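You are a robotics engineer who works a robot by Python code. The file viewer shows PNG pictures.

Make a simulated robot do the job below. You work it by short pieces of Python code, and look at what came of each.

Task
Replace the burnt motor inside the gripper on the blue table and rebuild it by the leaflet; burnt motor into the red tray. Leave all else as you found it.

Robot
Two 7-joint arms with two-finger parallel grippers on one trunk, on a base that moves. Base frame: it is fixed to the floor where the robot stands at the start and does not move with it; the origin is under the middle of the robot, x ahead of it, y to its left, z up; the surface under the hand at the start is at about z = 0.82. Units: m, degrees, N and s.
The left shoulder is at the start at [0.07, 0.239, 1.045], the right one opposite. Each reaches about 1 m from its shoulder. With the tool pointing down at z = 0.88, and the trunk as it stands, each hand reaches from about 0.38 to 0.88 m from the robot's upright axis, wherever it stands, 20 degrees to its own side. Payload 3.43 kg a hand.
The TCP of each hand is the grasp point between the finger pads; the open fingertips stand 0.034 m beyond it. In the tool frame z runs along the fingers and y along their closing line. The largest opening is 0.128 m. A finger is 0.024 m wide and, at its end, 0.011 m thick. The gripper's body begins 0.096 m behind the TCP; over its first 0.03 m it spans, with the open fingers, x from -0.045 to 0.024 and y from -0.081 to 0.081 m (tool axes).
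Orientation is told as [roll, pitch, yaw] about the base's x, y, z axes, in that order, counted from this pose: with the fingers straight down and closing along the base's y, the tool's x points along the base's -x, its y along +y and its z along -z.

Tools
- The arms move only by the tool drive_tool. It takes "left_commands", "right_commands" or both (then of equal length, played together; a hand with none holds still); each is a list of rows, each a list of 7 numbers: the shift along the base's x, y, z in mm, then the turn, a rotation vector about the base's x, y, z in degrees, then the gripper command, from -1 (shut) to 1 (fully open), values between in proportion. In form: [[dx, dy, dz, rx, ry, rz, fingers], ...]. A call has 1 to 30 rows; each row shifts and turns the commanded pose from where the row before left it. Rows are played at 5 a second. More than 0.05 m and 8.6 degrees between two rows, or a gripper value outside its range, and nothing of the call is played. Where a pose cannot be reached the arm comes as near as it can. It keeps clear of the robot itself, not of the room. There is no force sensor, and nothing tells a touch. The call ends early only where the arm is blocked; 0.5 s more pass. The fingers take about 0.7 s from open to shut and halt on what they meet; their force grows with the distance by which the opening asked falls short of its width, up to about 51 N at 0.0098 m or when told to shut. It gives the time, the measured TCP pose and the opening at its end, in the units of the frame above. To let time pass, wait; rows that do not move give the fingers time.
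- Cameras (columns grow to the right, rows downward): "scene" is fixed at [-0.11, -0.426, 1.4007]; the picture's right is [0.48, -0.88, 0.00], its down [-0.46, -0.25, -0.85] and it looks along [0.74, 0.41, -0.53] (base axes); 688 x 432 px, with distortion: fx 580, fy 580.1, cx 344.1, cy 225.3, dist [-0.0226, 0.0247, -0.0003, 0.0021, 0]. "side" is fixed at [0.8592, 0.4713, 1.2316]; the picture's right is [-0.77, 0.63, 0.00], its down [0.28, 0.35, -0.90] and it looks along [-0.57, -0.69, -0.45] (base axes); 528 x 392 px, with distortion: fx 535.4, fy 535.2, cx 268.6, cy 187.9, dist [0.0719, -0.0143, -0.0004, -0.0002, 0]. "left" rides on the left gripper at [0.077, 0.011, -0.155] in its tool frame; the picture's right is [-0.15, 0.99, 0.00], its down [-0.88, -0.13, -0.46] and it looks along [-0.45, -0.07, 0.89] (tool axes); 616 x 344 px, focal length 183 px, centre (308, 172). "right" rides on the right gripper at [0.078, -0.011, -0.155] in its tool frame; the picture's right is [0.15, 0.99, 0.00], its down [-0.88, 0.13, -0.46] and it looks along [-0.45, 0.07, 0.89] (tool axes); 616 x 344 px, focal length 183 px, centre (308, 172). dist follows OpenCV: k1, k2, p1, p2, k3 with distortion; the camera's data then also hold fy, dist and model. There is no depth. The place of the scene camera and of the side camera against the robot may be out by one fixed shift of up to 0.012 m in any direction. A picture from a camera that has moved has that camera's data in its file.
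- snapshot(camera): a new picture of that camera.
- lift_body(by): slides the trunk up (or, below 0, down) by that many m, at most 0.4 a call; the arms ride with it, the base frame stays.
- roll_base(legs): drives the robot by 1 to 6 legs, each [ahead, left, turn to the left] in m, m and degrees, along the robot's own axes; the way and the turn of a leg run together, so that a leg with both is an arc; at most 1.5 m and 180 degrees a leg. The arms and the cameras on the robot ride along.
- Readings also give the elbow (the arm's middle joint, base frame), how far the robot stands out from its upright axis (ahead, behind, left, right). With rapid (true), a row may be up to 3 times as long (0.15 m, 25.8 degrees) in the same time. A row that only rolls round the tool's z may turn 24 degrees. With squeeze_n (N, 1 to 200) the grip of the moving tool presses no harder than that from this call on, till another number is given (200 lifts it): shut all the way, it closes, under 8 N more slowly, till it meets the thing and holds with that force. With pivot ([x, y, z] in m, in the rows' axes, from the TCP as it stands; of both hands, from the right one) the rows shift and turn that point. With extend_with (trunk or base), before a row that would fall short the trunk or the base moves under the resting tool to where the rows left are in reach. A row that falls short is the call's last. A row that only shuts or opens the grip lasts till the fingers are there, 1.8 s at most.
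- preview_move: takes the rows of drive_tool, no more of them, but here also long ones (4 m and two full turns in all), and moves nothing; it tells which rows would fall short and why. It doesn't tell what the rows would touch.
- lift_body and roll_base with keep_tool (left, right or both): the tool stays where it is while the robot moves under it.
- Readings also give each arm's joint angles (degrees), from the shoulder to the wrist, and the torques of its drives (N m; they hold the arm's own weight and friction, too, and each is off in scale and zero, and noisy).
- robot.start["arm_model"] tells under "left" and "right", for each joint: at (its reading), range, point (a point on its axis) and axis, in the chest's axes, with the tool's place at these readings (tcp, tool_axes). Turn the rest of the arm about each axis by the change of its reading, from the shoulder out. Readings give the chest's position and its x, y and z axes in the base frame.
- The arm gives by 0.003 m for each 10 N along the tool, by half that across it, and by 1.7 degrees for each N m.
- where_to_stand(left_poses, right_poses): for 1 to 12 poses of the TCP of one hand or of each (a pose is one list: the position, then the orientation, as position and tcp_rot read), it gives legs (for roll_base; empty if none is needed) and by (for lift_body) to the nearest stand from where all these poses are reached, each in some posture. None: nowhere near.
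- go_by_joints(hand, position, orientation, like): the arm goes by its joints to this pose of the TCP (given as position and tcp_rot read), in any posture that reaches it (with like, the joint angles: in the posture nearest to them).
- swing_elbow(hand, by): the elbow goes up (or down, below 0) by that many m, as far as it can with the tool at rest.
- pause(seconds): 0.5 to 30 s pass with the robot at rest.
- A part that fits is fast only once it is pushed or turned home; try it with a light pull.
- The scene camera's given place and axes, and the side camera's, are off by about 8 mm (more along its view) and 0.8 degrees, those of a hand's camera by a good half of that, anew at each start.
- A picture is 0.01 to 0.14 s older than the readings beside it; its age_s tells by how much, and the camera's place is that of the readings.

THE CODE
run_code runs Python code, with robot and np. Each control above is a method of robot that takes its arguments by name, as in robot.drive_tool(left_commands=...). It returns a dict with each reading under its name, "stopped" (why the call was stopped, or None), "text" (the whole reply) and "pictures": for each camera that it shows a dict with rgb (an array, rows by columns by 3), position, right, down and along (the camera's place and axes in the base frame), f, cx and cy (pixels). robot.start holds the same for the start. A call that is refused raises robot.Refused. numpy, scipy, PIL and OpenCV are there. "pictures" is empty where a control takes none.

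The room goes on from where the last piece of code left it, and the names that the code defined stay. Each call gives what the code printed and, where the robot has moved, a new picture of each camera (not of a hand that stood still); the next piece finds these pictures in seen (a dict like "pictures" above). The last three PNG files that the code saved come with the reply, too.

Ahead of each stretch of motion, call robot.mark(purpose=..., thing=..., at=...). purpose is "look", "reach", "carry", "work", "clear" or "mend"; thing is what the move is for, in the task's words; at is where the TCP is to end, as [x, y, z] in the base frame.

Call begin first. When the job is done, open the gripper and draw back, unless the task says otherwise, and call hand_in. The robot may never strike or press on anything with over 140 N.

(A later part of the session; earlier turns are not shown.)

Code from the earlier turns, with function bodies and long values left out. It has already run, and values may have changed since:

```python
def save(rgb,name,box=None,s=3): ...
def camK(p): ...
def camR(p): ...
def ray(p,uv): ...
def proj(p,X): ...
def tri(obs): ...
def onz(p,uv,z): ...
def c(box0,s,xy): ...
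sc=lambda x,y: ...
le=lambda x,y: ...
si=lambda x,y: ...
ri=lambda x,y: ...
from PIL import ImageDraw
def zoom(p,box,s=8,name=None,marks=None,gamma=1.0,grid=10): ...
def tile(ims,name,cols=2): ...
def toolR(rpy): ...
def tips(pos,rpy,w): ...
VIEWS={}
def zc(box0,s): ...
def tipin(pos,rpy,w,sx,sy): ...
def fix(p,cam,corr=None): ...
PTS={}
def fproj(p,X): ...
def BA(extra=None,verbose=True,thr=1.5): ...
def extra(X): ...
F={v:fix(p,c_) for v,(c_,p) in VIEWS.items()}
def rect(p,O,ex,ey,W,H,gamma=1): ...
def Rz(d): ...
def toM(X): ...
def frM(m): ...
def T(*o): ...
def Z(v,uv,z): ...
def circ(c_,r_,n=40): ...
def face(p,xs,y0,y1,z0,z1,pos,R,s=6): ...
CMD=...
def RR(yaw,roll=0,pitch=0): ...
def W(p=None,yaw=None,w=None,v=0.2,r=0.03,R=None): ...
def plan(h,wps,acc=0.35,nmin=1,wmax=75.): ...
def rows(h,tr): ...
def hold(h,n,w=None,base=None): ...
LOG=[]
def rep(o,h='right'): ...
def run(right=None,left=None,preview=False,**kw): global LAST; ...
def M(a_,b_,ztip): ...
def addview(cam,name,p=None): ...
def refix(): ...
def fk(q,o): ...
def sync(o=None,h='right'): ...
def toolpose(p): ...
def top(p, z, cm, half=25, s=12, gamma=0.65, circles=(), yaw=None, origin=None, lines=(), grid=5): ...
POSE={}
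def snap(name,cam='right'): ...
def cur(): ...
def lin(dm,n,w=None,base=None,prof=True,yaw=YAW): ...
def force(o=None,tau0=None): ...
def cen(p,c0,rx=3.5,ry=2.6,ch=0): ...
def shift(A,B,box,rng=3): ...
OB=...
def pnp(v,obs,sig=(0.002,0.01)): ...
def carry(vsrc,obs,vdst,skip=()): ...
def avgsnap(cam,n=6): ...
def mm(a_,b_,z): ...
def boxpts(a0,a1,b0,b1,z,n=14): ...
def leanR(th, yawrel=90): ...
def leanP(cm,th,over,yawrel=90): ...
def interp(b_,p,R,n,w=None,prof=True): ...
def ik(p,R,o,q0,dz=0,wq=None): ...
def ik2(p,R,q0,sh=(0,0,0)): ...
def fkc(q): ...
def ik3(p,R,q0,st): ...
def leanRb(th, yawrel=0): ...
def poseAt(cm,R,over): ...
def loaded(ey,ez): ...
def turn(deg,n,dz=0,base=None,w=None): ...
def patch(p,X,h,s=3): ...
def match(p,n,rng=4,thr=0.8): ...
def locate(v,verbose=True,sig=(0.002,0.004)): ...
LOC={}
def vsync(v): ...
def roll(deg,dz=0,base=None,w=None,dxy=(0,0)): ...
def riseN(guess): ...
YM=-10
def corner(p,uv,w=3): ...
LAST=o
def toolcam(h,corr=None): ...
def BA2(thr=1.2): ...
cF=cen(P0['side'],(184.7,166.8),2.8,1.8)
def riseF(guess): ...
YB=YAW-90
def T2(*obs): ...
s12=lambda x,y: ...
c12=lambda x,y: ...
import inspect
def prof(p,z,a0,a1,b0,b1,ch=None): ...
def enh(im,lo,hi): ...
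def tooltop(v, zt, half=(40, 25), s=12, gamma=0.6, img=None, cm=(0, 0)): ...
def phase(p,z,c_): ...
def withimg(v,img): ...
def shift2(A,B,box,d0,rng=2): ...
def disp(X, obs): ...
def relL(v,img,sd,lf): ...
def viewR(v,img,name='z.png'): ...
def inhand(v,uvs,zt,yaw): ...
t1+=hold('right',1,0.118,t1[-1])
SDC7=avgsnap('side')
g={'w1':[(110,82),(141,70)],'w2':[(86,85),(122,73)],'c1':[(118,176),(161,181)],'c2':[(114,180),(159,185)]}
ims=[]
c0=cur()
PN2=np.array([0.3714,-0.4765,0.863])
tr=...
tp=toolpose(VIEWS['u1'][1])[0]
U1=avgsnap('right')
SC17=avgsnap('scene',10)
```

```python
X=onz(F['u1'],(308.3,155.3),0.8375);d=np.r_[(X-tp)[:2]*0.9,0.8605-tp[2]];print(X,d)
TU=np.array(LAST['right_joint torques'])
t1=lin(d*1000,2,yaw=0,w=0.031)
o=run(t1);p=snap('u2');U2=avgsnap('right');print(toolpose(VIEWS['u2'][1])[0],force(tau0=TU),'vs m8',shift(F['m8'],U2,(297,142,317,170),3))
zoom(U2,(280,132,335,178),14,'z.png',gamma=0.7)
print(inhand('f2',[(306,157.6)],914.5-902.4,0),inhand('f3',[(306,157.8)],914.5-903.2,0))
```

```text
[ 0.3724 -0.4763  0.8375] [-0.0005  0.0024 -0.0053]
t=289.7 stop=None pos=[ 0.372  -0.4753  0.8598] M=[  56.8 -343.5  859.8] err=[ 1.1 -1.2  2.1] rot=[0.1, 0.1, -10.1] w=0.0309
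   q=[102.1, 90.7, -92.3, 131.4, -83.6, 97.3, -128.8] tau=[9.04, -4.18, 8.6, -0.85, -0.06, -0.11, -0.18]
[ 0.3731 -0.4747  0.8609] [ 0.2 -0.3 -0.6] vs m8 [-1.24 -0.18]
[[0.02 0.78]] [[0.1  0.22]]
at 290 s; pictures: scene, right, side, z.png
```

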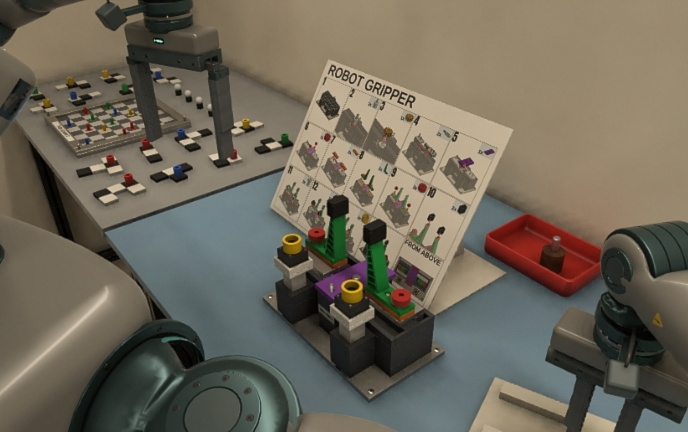

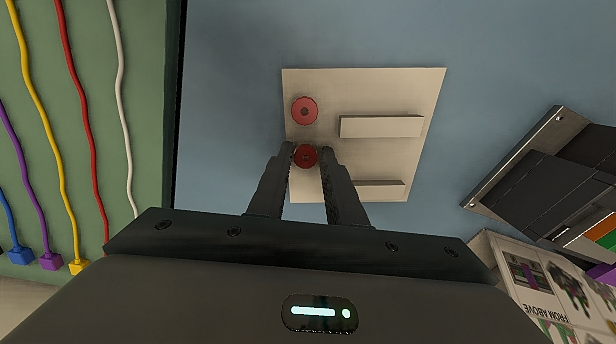

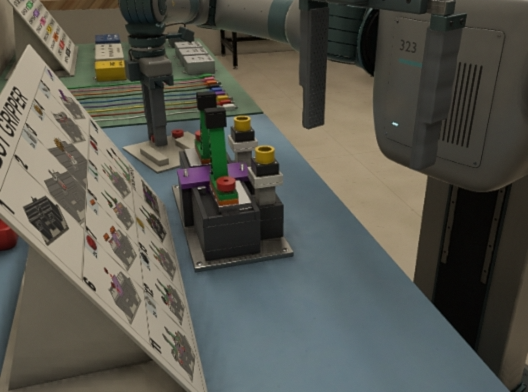

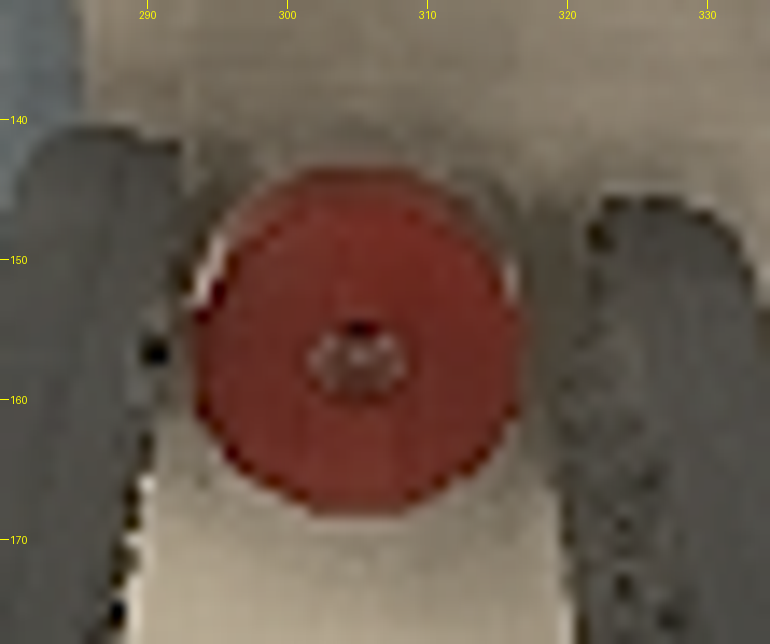

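```python
o=run(hold('right',1,0.0));p=snap('u3');U3=avgsnap('right')
robot.mark(purpose='carry',thing='thumb nut: onto the far stud',at=M(42.5,0.6,908).tolist())
p0=CMD['right']['p']
tr=plan('right',[W([p0[0],p0[1],0.93],YM,v=0.15,r=0.04),W(M(66,-160,950),25,v=0.22,r=0.04),W(M(62,-35,950),52,v=0.18,r=0.02),W(M(42.5,0.6,945),58,v=0.12,r=0.012),W(M(42.5,0.6,914),58,v=0.06)])
print(run(tr,preview=True))
for t in tr: print((toM(t['p'])*1000-[0,0,34]).round(1),t['R'].as_euler('xyz',degrees=True)[2].round(1))
zoom(U3,(280,132,335,178),14,'z.png',gamma=0.7)
```

```text
t=290.3 stop=None pos=[ 0.3723 -0.4753  0.8594] M=[  57.1 -343.4  859.4] err=[ 1.4 -1.2  1.7] rot=[0.1, 0.1, -10.1] w=0.0227
   q=[102.1, 90.7, -92.3, 131.3, -83.6, 97.2, -128.8] tau=[9.26, -4.46, 8.75, -1.33, 0.05, -0.06, -0.24]
every row is in reach
[  55.4 -342.9  830.3] -10.0
[  55.4 -342.9  850.2] -10.0
[  55.6 -339.7  876.8] -10.0
[  56.4 -325.7  896.7] -7.5
[  58.4 -291.1  911.3] -0.1
[  60.8 -250.   923.4] 7.8
[  63.2 -209.   935.5] 15.6
[  65.  -168.4  945.8] 23.4
[  65.1 -133.5  949.7] 30.7
[ 64.  -98.5 950. ] 38.3
[ 62.9 -63.4 950. ] 45.9
[ 59.5 -34.6 949.3] 52.2
[ 50.3 -13.6 947. ] 55.6
[ 43.7  -1.6 941.7] 58.0
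[ 42.5   0.6 932.2] 58.0
[ 42.5   0.6 920.5] 58.0
[ 42.5   0.6 914. ] 58.0
at 290 s; pictures: scene, right, side, z.png
```

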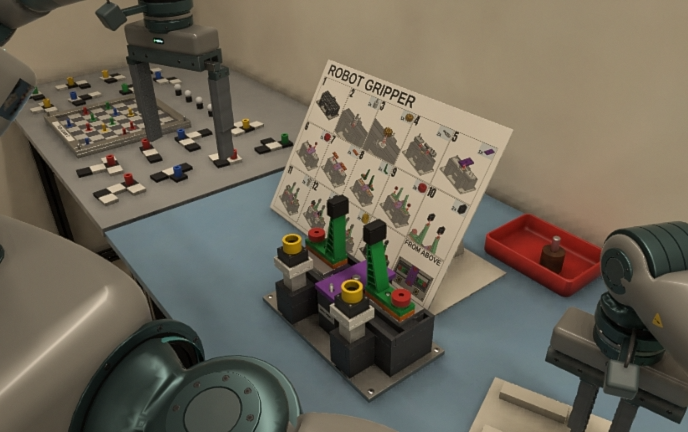

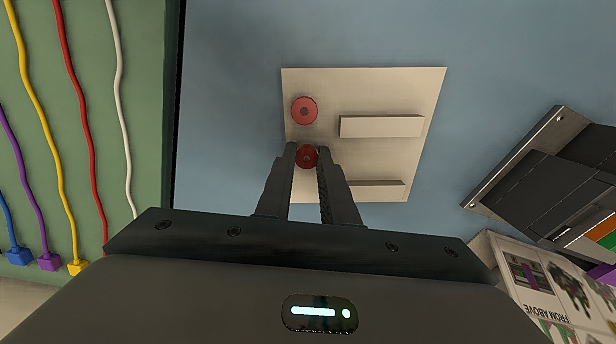

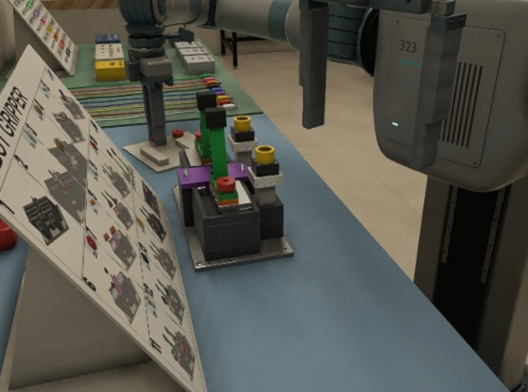

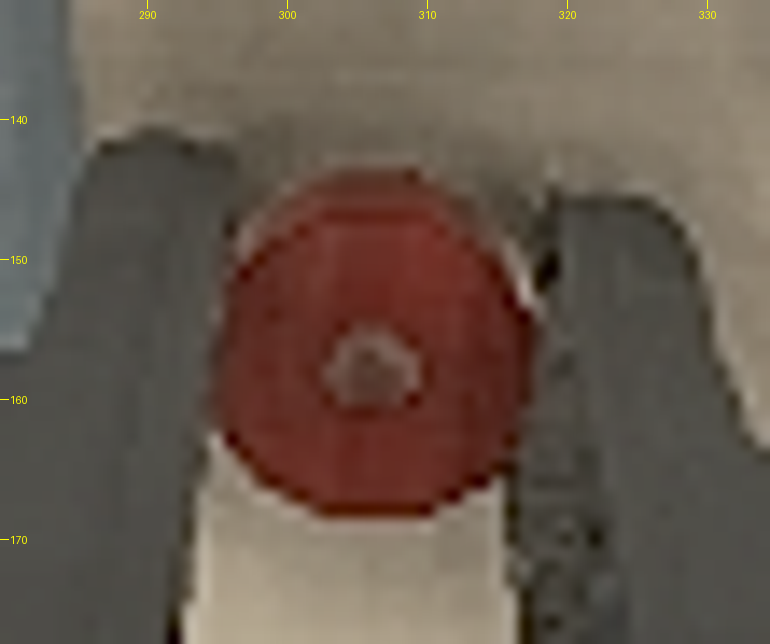

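```python
o=run(tr);p=snap('u4');r=locate('u4');print(list(OB['u4']),toM(toolpose(VIEWS['u4'][1])[0])*1000-[0,0,34]);TU4=np.array(LAST['right_joint torques'])
U4=avgsnap('right');SDU4=avgsnap('side');LU4=avgsnap('left')
h=cen(U4,(306,157.7),4.5,4.5);print('hole',h,inhand('u4',[h],11.3,0))
print('side hole',cen(SDU4,(184.6,160.0),2.8,1.8),cF)
tile([zoom(U4,(280,125,345,178),12,gamma=0.7,marks=[fproj(LOC['u4'][0],PTS['studF'][None])[0]]),zoom(F['f3'],(280,125,345,178),12,gamma=0.7),zoom(SDU4,(160,140,225,193),12,gamma=0.6),zoom(LU4,(120,135,185,188),12,gamma=0.6)],'z.png',2)
```

```text
t=294.8 stop=None pos=[ 0.4951 -0.1518  0.9491] M=[ 41.9   2.3 949.1] err=[0.1 1.8 1.1] rot=[0.1, 0.1, 58.2] w=0.0227
   q=[107.3, 38.0, -88.1, 118.8, -72.0, 94.4, -156.6] tau=[24.49, -0.92, 9.44, -2.76, 0.01, 0.08, -0.26]
u4 tips [ 41.4   1.6 915.9] rpy [ 0.14  0.11 58.29] rms 0.29 6 | minus cmd [-1.1  1.   1.9]
['yelR', 'cR4', 'cL2', 'plNR', 'plFL', 'cR2'] [ 43.0548   3.0253 916.3119]
hole [306.15 158.24] [[ 0.32 -0.25]]
side hole [185.16 158.52] [184.92 166.63]
at 295 s; pictures: scene, right, side, z.png
```

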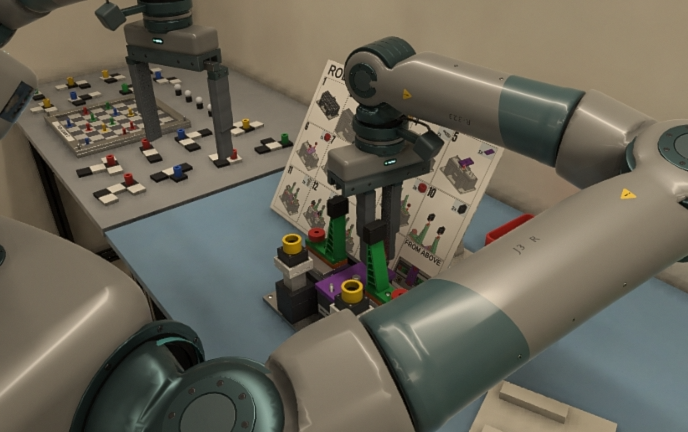

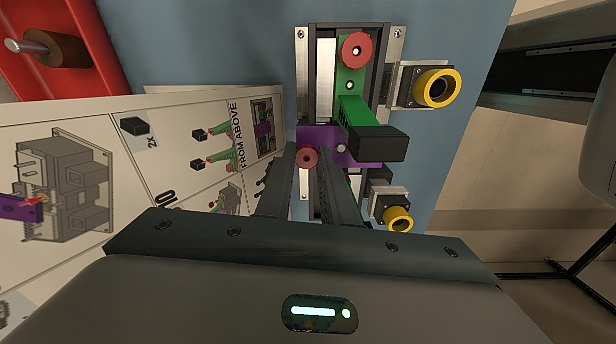

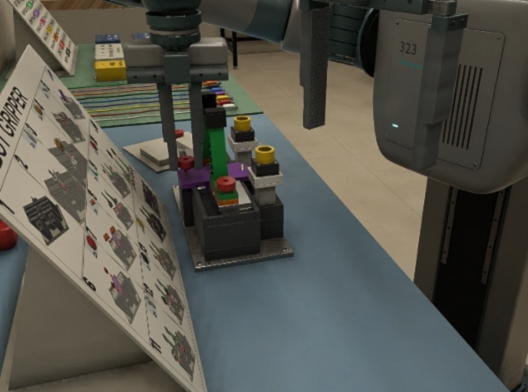

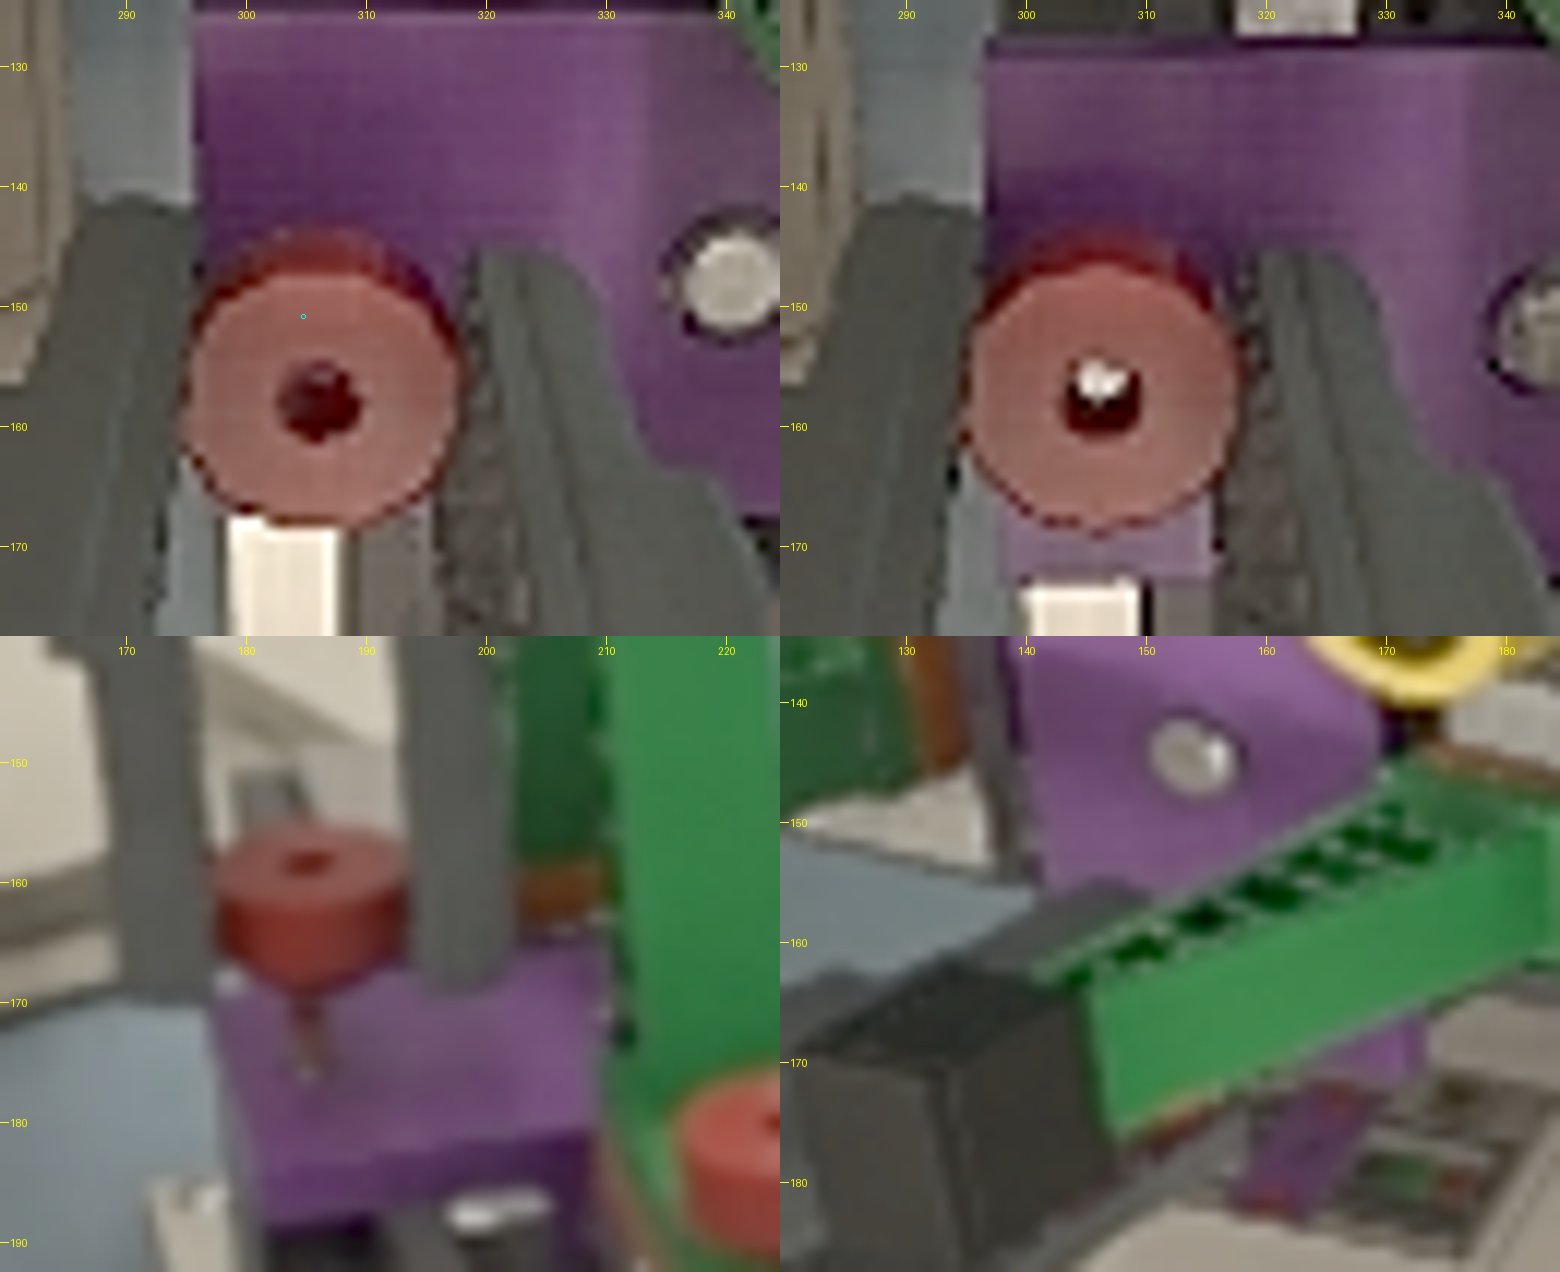

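```python
t1=lin([1.2,-0.6,-1.0],1);t1+=lin([0,0,-9],3,base=t1[-1])
o=run(t1);p=snap('u5');r=locate('u5');print(cur(),force(tau0=TU4))
U5=avgsnap('right');rf,SDU5=riseF(5);print('rise',rf,cen(SDU5,(184.7,166.63-0.64*rf),2.8,1.8))
h=cen(U5,(306,157.7),4.5,4.5);print('hole',h,shift(U4,U5,(296,143,317,169)))
tile([zoom(U5,(280,125,345,178),12,gamma=0.7,marks=[fproj(LOC['u5'][0],PTS['studF'][None])[0]]),zoom(SDU5,(160,140,225,193),12,gamma=0.6)],'z.png',2)
```

```text
t=296.0 stop=None pos=[ 0.4948 -0.1539  0.9392] M=[ 42.5   0.2 939.2] err=[-1.   0.7  1.2] rot=[0.1, 0.1, 58.3] w=0.0227
   q=[107.2, 38.3, -89.4, 118.9, -72.8, 93.3, -157.2] tau=[23.1, -0.44, 7.57, -2.67, -0.64, 0.34, -0.23]
u5 tips [ 43.3   0.8 907.2] rpy [ 0.15  0.05 58.38] rms 0.22 8 | minus cmd [-0.4  0.8  3.2]
[ 43.7   0.  904. ] [ 2.8 -0.4 -4.5]
rise 3.66 [184.78 164.3 ]
hole [306.16 158.09] [-0.03 -0.06]
at 296 s; pictures: scene, right, side, z.png
```

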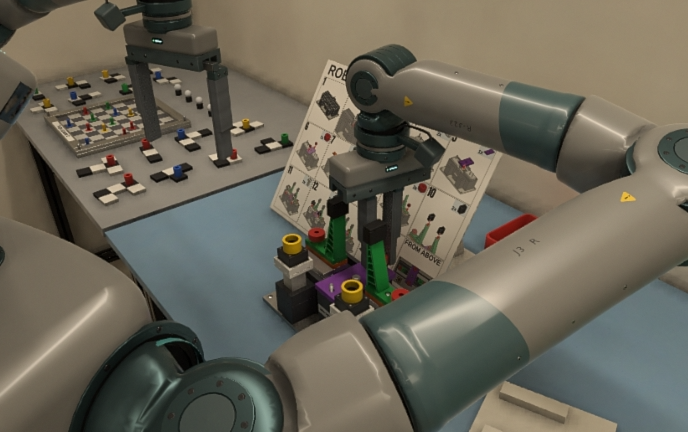

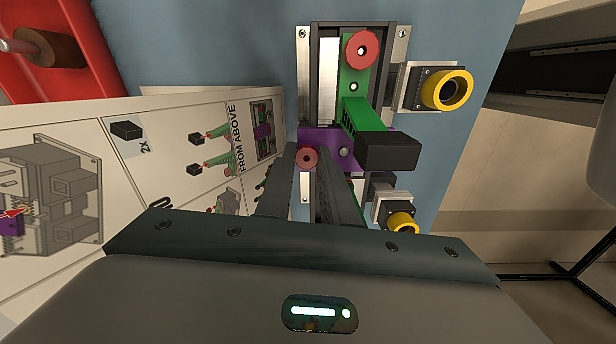

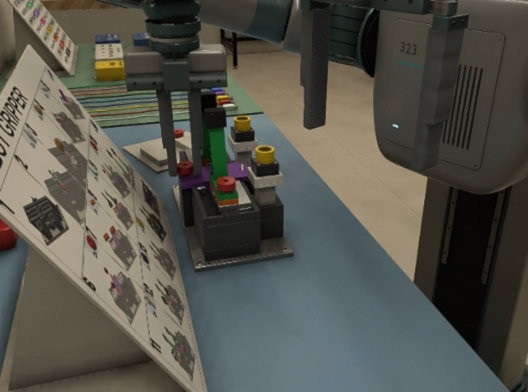

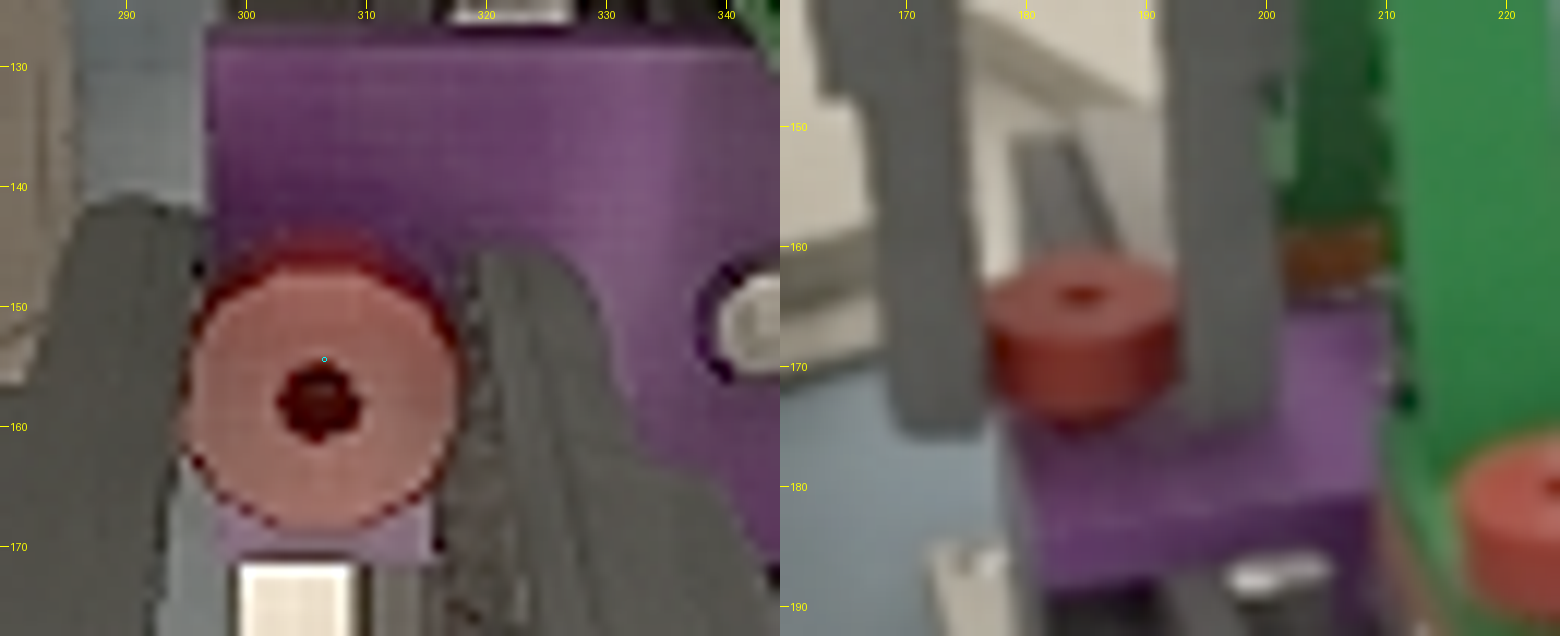

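```python
robot.mark(purpose='work',thing='thumb nut on the far stud: screw down clockwise',at=M(42.8,0.7,903.5).tolist())
o=run(roll(-330,dz=-0.9,dxy=(-0.7,0.5)));p=snap('u6');r=locate('u6');print(cur())
rf,SDU6=riseF(2.8);print('rise',rf,cen(SDU6,(184.7,166.63-0.64*rf),2.8,1.8))
U6=avgsnap('right');print('hole',cen(U6,(306,157.7),4.5,4.5))
tile([zoom(U6,(280,125,345,178),12,gamma=0.7),zoom(SDU6,(160,140,225,193),12,gamma=0.6)],'z.png',2)
```

```text
t=299.6 stop=None pos=[ 0.4961 -0.1531  0.9382] M=[ 43.4   1.5 938.2] err=[0.7 0.7 1.1] rot=[0.0, -0.2, 88.3] w=0.0227
   q=[139.2, 27.6, -133.1, 119.2, -55.5, 60.3, 157.2] tau=[20.99, -3.09, 5.1, -5.56, -1.19, -0.23, -0.18]
few ['cR4', 'cR2']
[ 43.    0.5 903.1]
rise 2.86 [184.72 164.79]
hole [306.15 158.15]
at 300 s; pictures: scene, right, side, z.png
```

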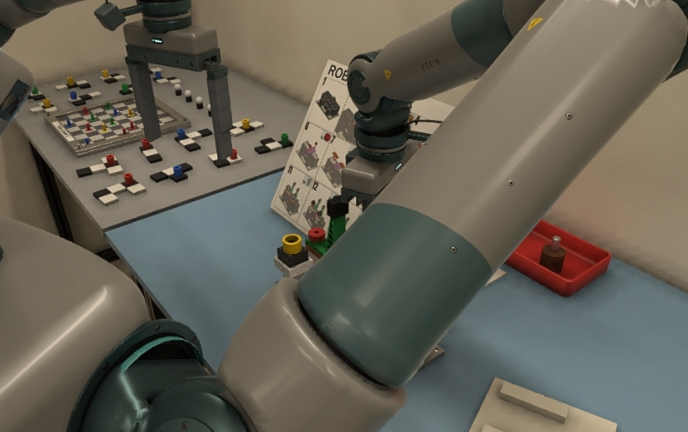

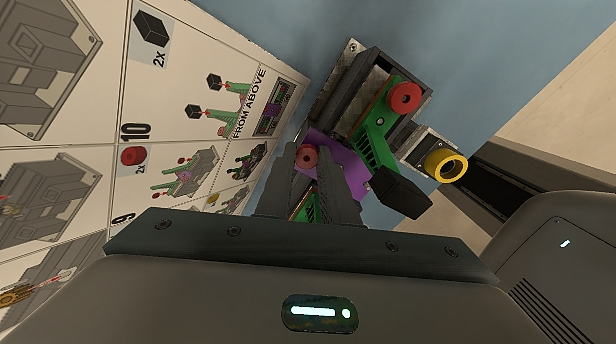

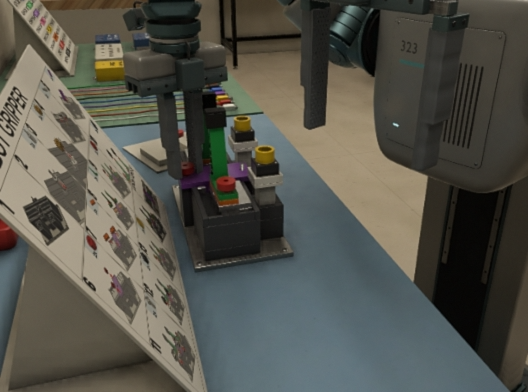

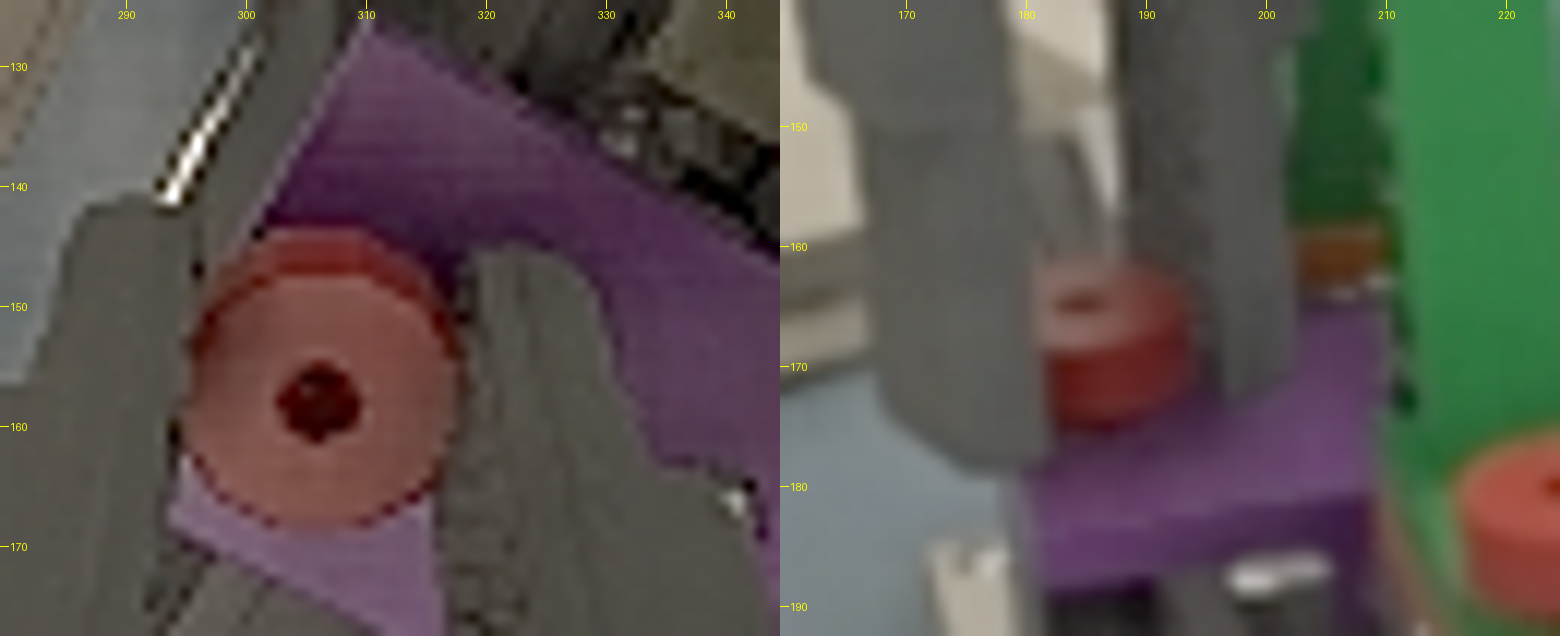

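```python
def stroke(name,back=330,fwd=330,dxy=(0,0),dzb=0,dz=-0.9):
    t1=hold('right',1,0.034);t1+=roll(back,dz=dzb,base=t1[-1],dxy=dxy)
    o=run(t1);snap(name+'o');locate(name+'o')
    q=F[name+'o'];h=cen(q,(306,157.7),4.5,4.5);print('  open hole',h)
    t1=hold('right',1,0.0);t1+=roll(-fwd,dz=dz,base=t1[-1])
    o=run(t1);snap(name);return o
for k,gs in(('u7',1.95),('u8',1.05)):
    o=stroke(k);rf,sd=riseF(gs);print(k,'rise',rf,'tau7',o['right_joint torques'][6],cur())
    if o['stopped']: break
tile([zoom(F[k],(280,125,345,178),12,gamma=0.7),zoom(sd,(160,140,225,193),12,gamma=0.6)],'z.png',2)
```

```text
t=303.8 stop=None pos=[ 0.4963 -0.1534  0.9383] M=[ 43.7   1.3 938.3] err=[0.9 0.4 1.2] rot=[0.0, -0.1, 58.1] w=0.0334
   q=[106.6, 38.3, -89.1, 119.4, -73.4, 93.2, -156.5] tau=[24.95, -1.71, 9.25, -2.75, -0.09, -0.02, -0.24]
u7o tips [ 43.    1.5 904.1] rpy [ 0.09 -0.19 57.98] rms 0.33 6 | minus cmd [0. 1. 1.]
  open hole [306.21 158.26]
t=307.8 stop=None pos=[ 0.4951 -0.1546  0.9366] M=[ 43.   -0.3 936.6] err=[-0.3 -0.8  0.4] rot=[0.1, 0.0, 87.7] w=0.0227
   q=[138.4, 28.0, -132.3, 119.3, -56.4, 60.9, 158.4] tau=[23.01, -3.5, 7.29, -5.8, -0.76, -0.6, -0.18]
u7 rise 2.02 tau7 -0.18 [ 43.    0.5 902.2]
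t=312.1 stop=None pos=[ 0.4959 -0.1527  0.9371] M=[ 43.    1.8 937.1] err=[0.5 1.1 0.9] rot=[0.1, 0.0, 58.1] w=0.0337
   q=[106.3, 38.4, -88.9, 119.2, -73.5, 93.5, -156.7] tau=[24.1, -1.03, 9.69, -2.75, 0.11, 0.05, -0.25]
u8o tips [ 43.9   1.2 904. ] rpy [ 0.13 -0.   58.14] rms 0.25 8 | minus cmd [0.9 0.7 1.8]
  open hole [306.95 158.82]
t=316.1 stop=None pos=[ 0.4948 -0.1529  0.936 ] M=[ 42.1   1.1 936. ] err=[-0.6  0.9  0.7] rot=[0.1, 0.0, 87.9] w=0.0239
   q=[137.9, 28.3, -131.4, 119.3, -57.0, 61.6, 158.9] tau=[21.9, -3.56, 6.55, -5.23, -0.56, -0.52, -0.17]
u8 rise 1.31 tau7 -0.17 [ 43.    0.5 901.3]
at 316 s; pictures: scene, side, z.png
```

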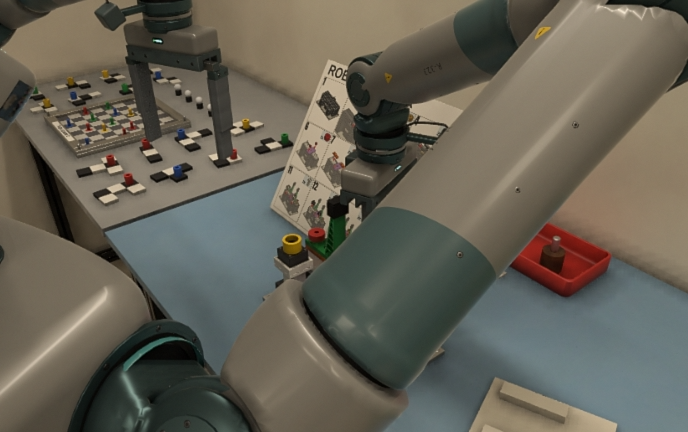

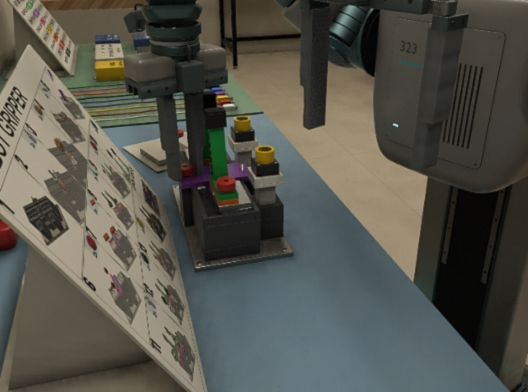

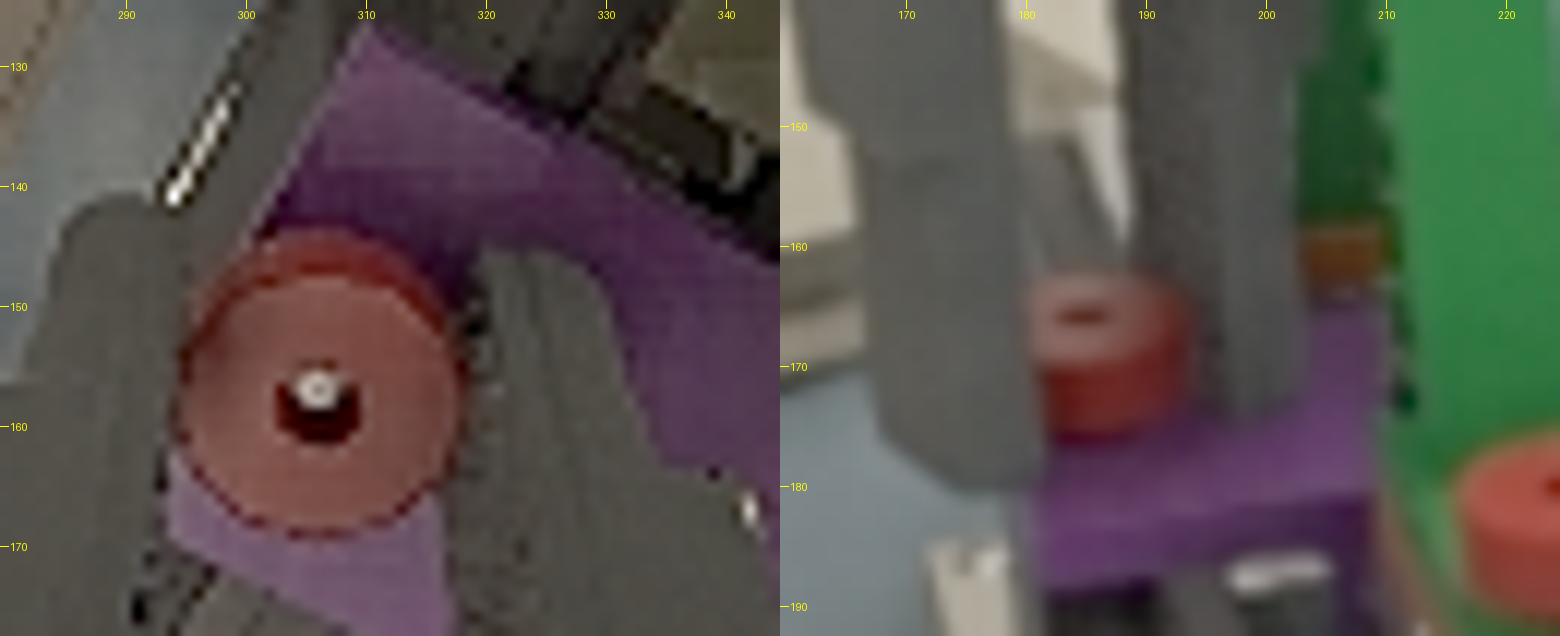

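```python
o=stroke('u9',dzb=1.0,dxy=(-0.3,0),dz=-0.8);rf,sd=riseF(0.5);print('rise',rf,'tau7',o['right_joint torques'][6],cur())
tile([zoom(F['u9'],(280,125,345,178),12,gamma=0.7),zoom(sd,(160,140,225,193),12,gamma=0.6)],'z.png',2)
```

```text
t=320.3 stop=None pos=[ 0.4974 -0.1533  0.9355] M=[ 44.6   1.8 935.5] err=[ 2.3  0.4 -0.8] rot=[0.3, 0.1, 58.5] w=0.034
   q=[105.9, 38.3, -88.5, 118.9, -73.5, 93.7, -157.0] tau=[24.23, -0.99, 9.72, -2.69, 0.11, 0.05, -0.22]
u9o tips [ 44.6   1.8 903.6] rpy [ 0.37  0.04 58.08] rms 0.28 7 | minus cmd [1.9 1.3 1.3]
  open hole [307.57 158.05]
t=324.3 stop=None pos=[ 0.4957 -0.1526  0.9359] M=[ 42.8   1.8 935.9] err=[0.6 1.1 0.4] rot=[0.0, -0.1, 88.0] w=0.0241
   q=[137.2, 28.8, -130.8, 119.4, -57.5, 61.9, 159.3] tau=[23.18, -2.03, 6.13, -6.13, -1.0, 0.14, -0.16]
rise 0.19 tau7 -0.16 [ 42.7   0.5 901.5]
at 324 s; pictures: scene, side, z.png
```

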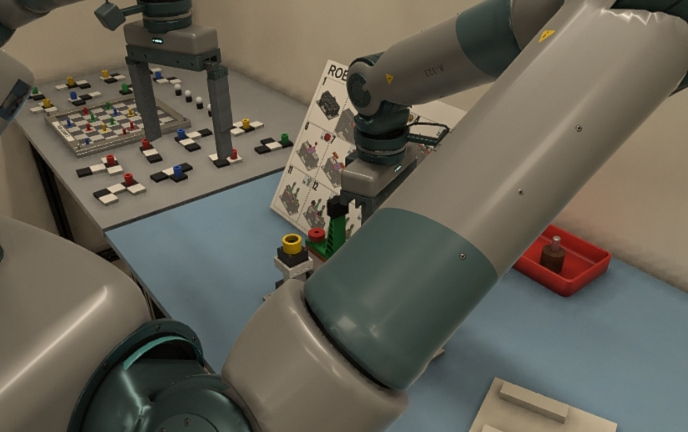

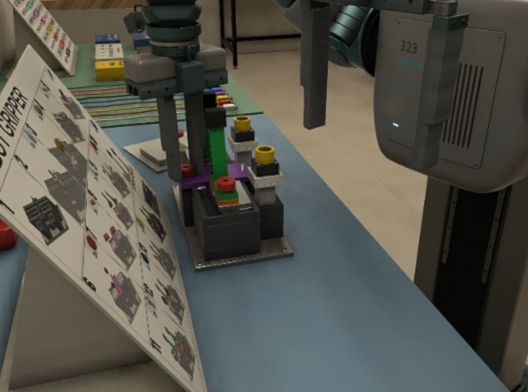

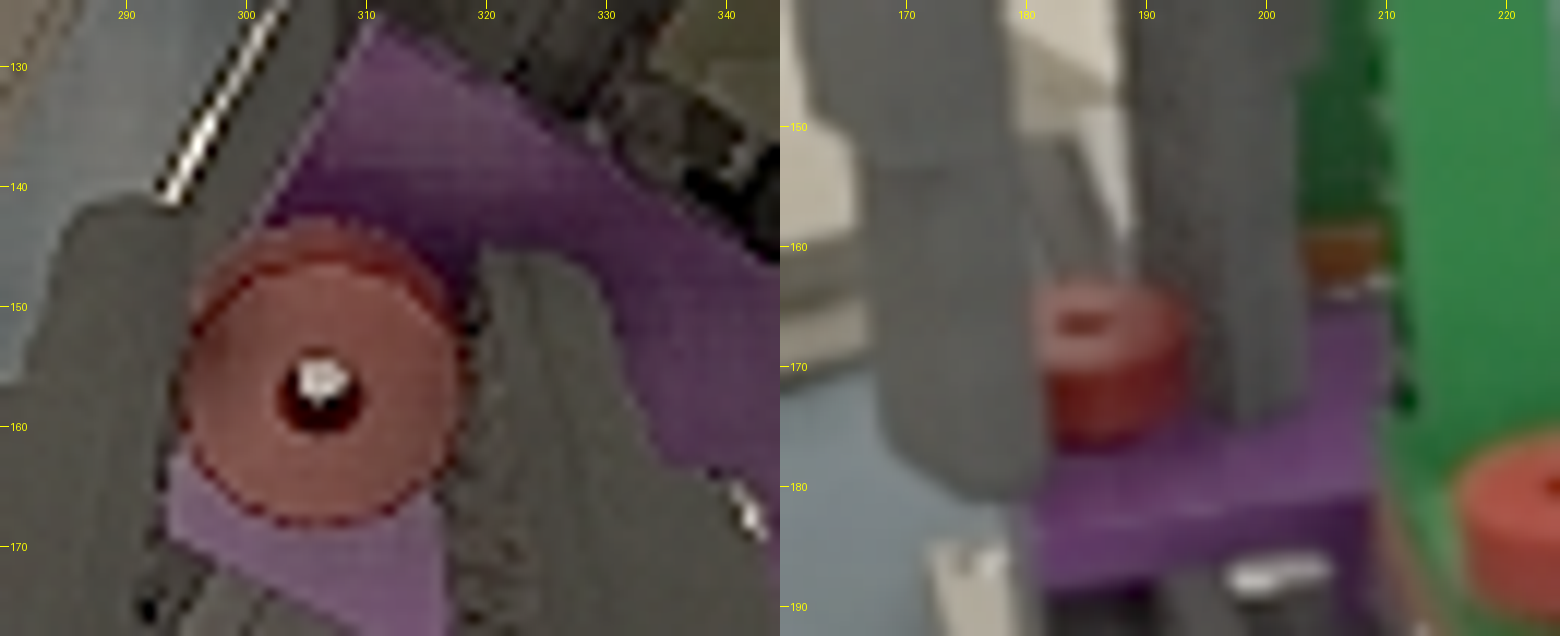

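```python
def nutphase(img,c_):
    I=np.asarray(img['rgb']).astype(float);Y=I[...,0]-0.5*(I[...,1]+I[...,2]);Y=I.mean(2)
    return None
t1=hold('right',1,0.034);t1+=roll(240,dz=0.3,base=t1[-1],dxy=(-0.3,-0.2))
o=run(t1);snap('u10o');print('open hole',cen(F['u10o'],(306,157.7),4.5,4.5))
t1=hold('right',1,0.0);t1+=roll(-90,dz=-0.2,base=t1[-1]);o=run(t1);snap('u10a');tot=90;ims=[zoom(F['u10a'],(285,135,328,175),10,gamma=0.7)]
while tot<240 and o['right_joint torques'][6]<0.0 and not o['stopped']:
    o=run(roll(-37.5));tot+=37.5;snap('u10b');ims.append(zoom(F['u10b'],(285,135,328,175),10,gamma=0.7))
print('turned',tot,'tau7',o['right_joint torques'][6],cur())
rf,sd=riseF(0.0);print('rise',rf)
ims.append(zoom(sd,(165,150,208,190),10,gamma=0.6));tile(ims,'z.png',3)
```

```text
t=327.8 stop=None pos=[ 0.4968 -0.1534  0.9349] M=[ 44.1   1.5 934.9] err=[ 2.   0.4 -0.9] rot=[0.1, 0.2, -31.7] w=0.034
   q=[112.3, 38.1, -97.1, 119.4, -71.6, 87.4, -68.5] tau=[22.52, -2.42, 8.72, -2.48, 0.05, -0.06, -0.28]
open hole [305.71 158.03]
t=329.8 stop=None pos=[ 0.4949 -0.1541  0.9352] M=[ 42.6   0.1 935.2] err=[ 0.1 -0.3 -0.4] rot=[-0.3, -0.2, -121.4] w=0.0228
   q=[120.4, 36.7, -107.6, 119.2, -68.0, 80.0, 18.2] tau=[23.22, -4.03, 8.6, -4.42, -0.82, -1.2, -0.15]
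t=331.0 stop=None pos=[ 0.4947 -0.1538  0.9352] M=[ 42.3   0.3 935.2] err=[-0.1 -0.  -0.4] rot=[-0.2, -0.2, -158.9] w=0.0228
   q=[124.1, 35.7, -112.4, 119.3, -66.3, 76.4, 54.1] tau=[23.0, -2.5, 7.72, -4.27, -0.64, -0.32, -0.12]
t=332.2 stop=None pos=[ 0.4951 -0.1536  0.9352] M=[ 42.6   0.6 935.2] err=[ 0.3  0.2 -0.4] rot=[0.0, -0.5, 164.1] w=0.0229
   q=[128.0, 34.2, -117.6, 119.2, -64.0, 72.5, 88.9] tau=[23.43, -1.65, 7.9, -5.2, -0.34, 0.31, 0.07]
turned 165.0 tau7 0.07 [ 42.4   0.3 901.6]
rise 0.33
at 332 s; pictures: scene, right, side, z.png
```

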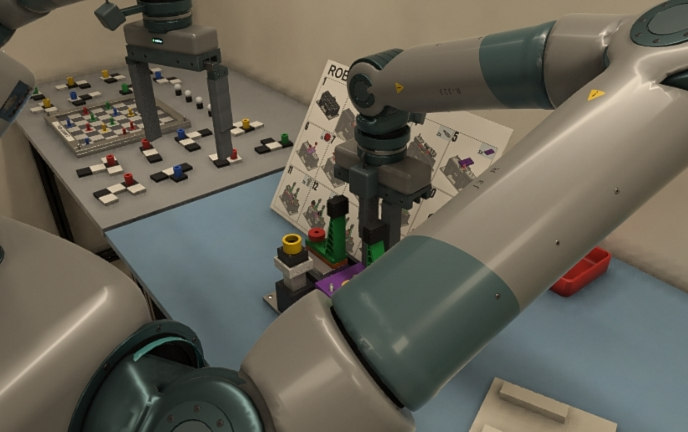

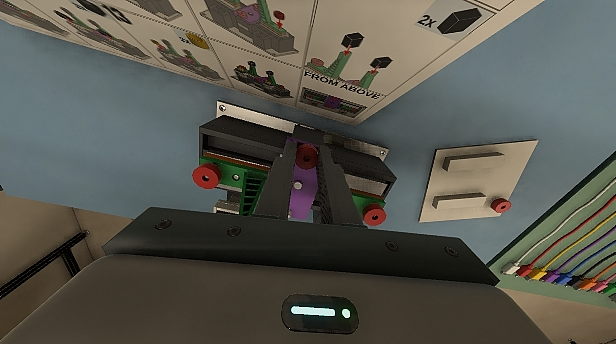

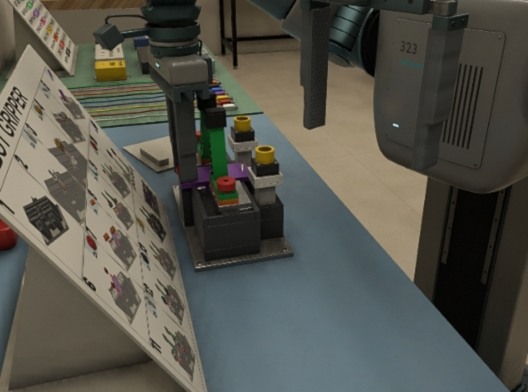

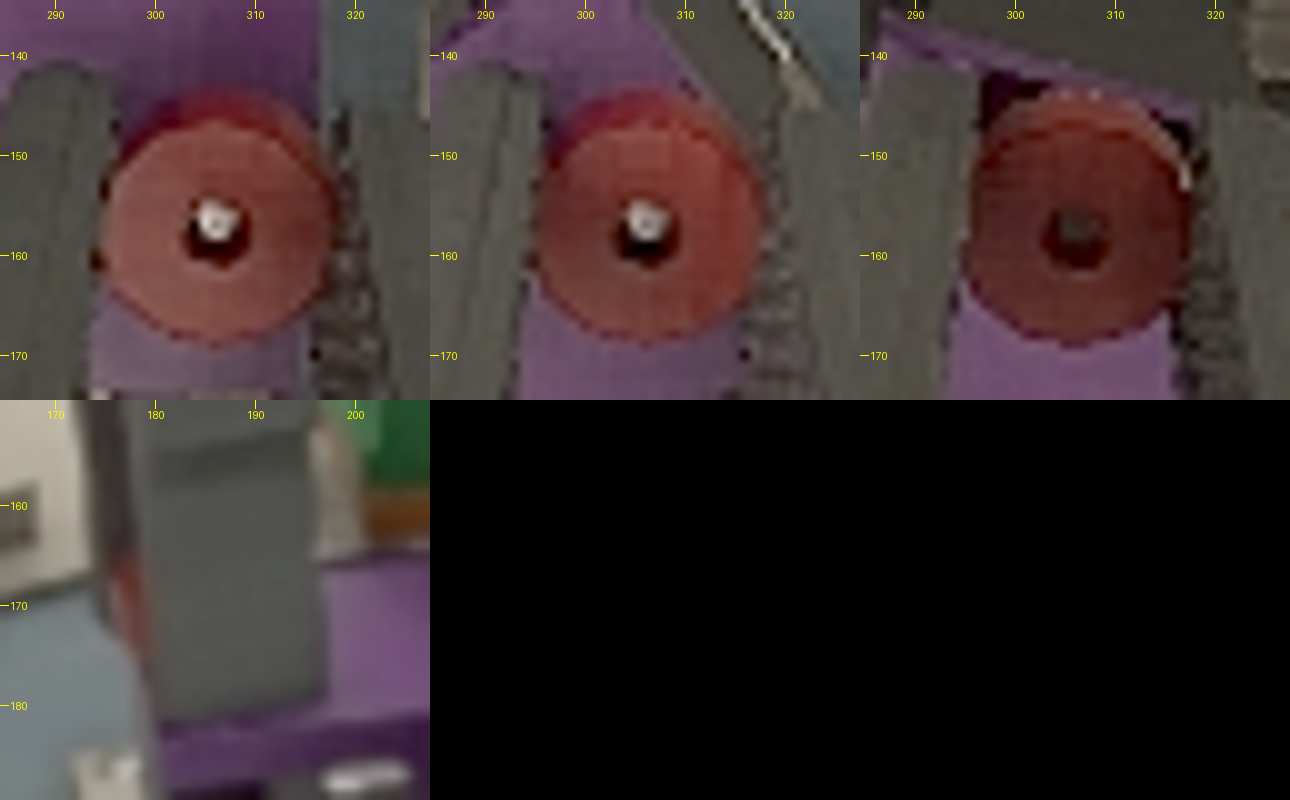

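```python
ims=[]
for k in range(3):
    o=run(roll(-15));snap('u11');tot+=15;ims.append(zoom(avgsnap('right',3),(285,135,328,175),10,gamma=0.6))
    print(tot,'tau7',o['right_joint torques'][6],'w',o['right_gripper_width'],'yaw err',o['right_tcp_rot'][2]-CMD['right']['R'].as_euler('xyz',degrees=True)[2])
    if o['right_gripper_width']>0.0236 or o['stopped']: break
tile(ims,'z.png',3)
print([(l['clock'],l['right_joint torques'][6],l['right_gripper_width'],l['right_tcp_rot'][2]) for l in LOG if l['clock']<75])
```

```text
t=333.2 stop=None pos=[ 0.4938 -0.1525  0.9358] M=[ 41.    1.1 935.8] err=[-1.   1.3  0.2] rot=[0.1, -0.3, 149.6] w=0.0227
   q=[129.3, 33.5, -119.5, 119.2, -63.2, 71.1, 102.9] tau=[21.95, -3.22, 6.97, -5.22, -0.57, -0.37, 0.44]
180.0 tau7 0.44 w 0.0227 yaw err 1.6000000000000227
t=334.4 stop=None pos=[ 0.4938 -0.1522  0.9358] M=[ 40.9   1.4 935.8] err=[-1.   1.6  0.2] rot=[0.2, -0.6, 134.2] w=0.0232
   q=[130.7, 32.9, -121.5, 119.0, -62.1, 69.5, 117.1] tau=[22.47, -2.97, 6.75, -6.14, -1.33, -0.44, 0.35]
195.0 tau7 0.35 w 0.0232 yaw err 1.1999999999999886
t=335.4 stop=None pos=[ 0.4952 -0.1533  0.9362] M=[ 42.6   0.9 936.2] err=[0.4 0.5 0.6] rot=[0.3, -0.3, 118.8] w=0.0243
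   q=[133.0, 31.5, -124.7, 119.0, -60.5, 67.2, 131.1] tau=[23.11, -3.69, 8.0, -6.35, -0.48, -0.64, 0.08]
210.0 tau7 0.08 w 0.0243 yaw err 0.8000000000000114
[(4.2, -0.2, 0.04, -23.3), (5.4, -0.2, 0.04, -23.3), (6.8, -0.24, 0.0243, -23.4), (7.9, -0.27, 0.0243, -23.4), (8.8, -0.27, 0.0243, -23.4), (10.6, -0.27, 0.0241, 21.2), (12.1, -0.26, 0.0241, 76.6), (14.0, -0.26, 0.0242, 76.6), (14.8, -0.23, 0.0243, 76.6), (16.6, -0.09, 0.0243, -23.0), (19.3, -0.2, 0.0252, -23.6), (20.5, -0.21, 0.0251, -23.7), (21.5, -0.3, 0.0251, -23.8), (22.2, -0.27, 0.0252, -23.9), (22.9, -0.17, 0.0001, -24.0), (24.2, -0.2, 0.036, -23.2), (27.8, -0.24, 0.0245, 114.7), (31.6, -0.28, 0.0245, 69.8), (36.1, -0.28, 0.0239, 105.5), (39.9, -0.27, 0.0226, 75.9), (44.0, -0.23, 0.0239, 105.5), (47.8, -0.29, 0.0227, 75.6), (52.2, -0.27, 0.0241, 105.5), (56.0, -0.26, 0.024, 75.9), (60.3, -0.18, 0.024, 106.0), (64.1, -0.23, 0.024, 76.0), (65.2, -0.19, 0.024, 75.6), (69.4, -0.22, 0.024, -10.1), (70.6, -0.25, 0.024, -10.1), (71.1, -0.28, 0.024, -10.1), (71.7, -0.26, 0.0401, -10.0), (73.4, -0.18, 0.04, -22.9)]
at 335 s; pictures: scene, right, side, z.png
```

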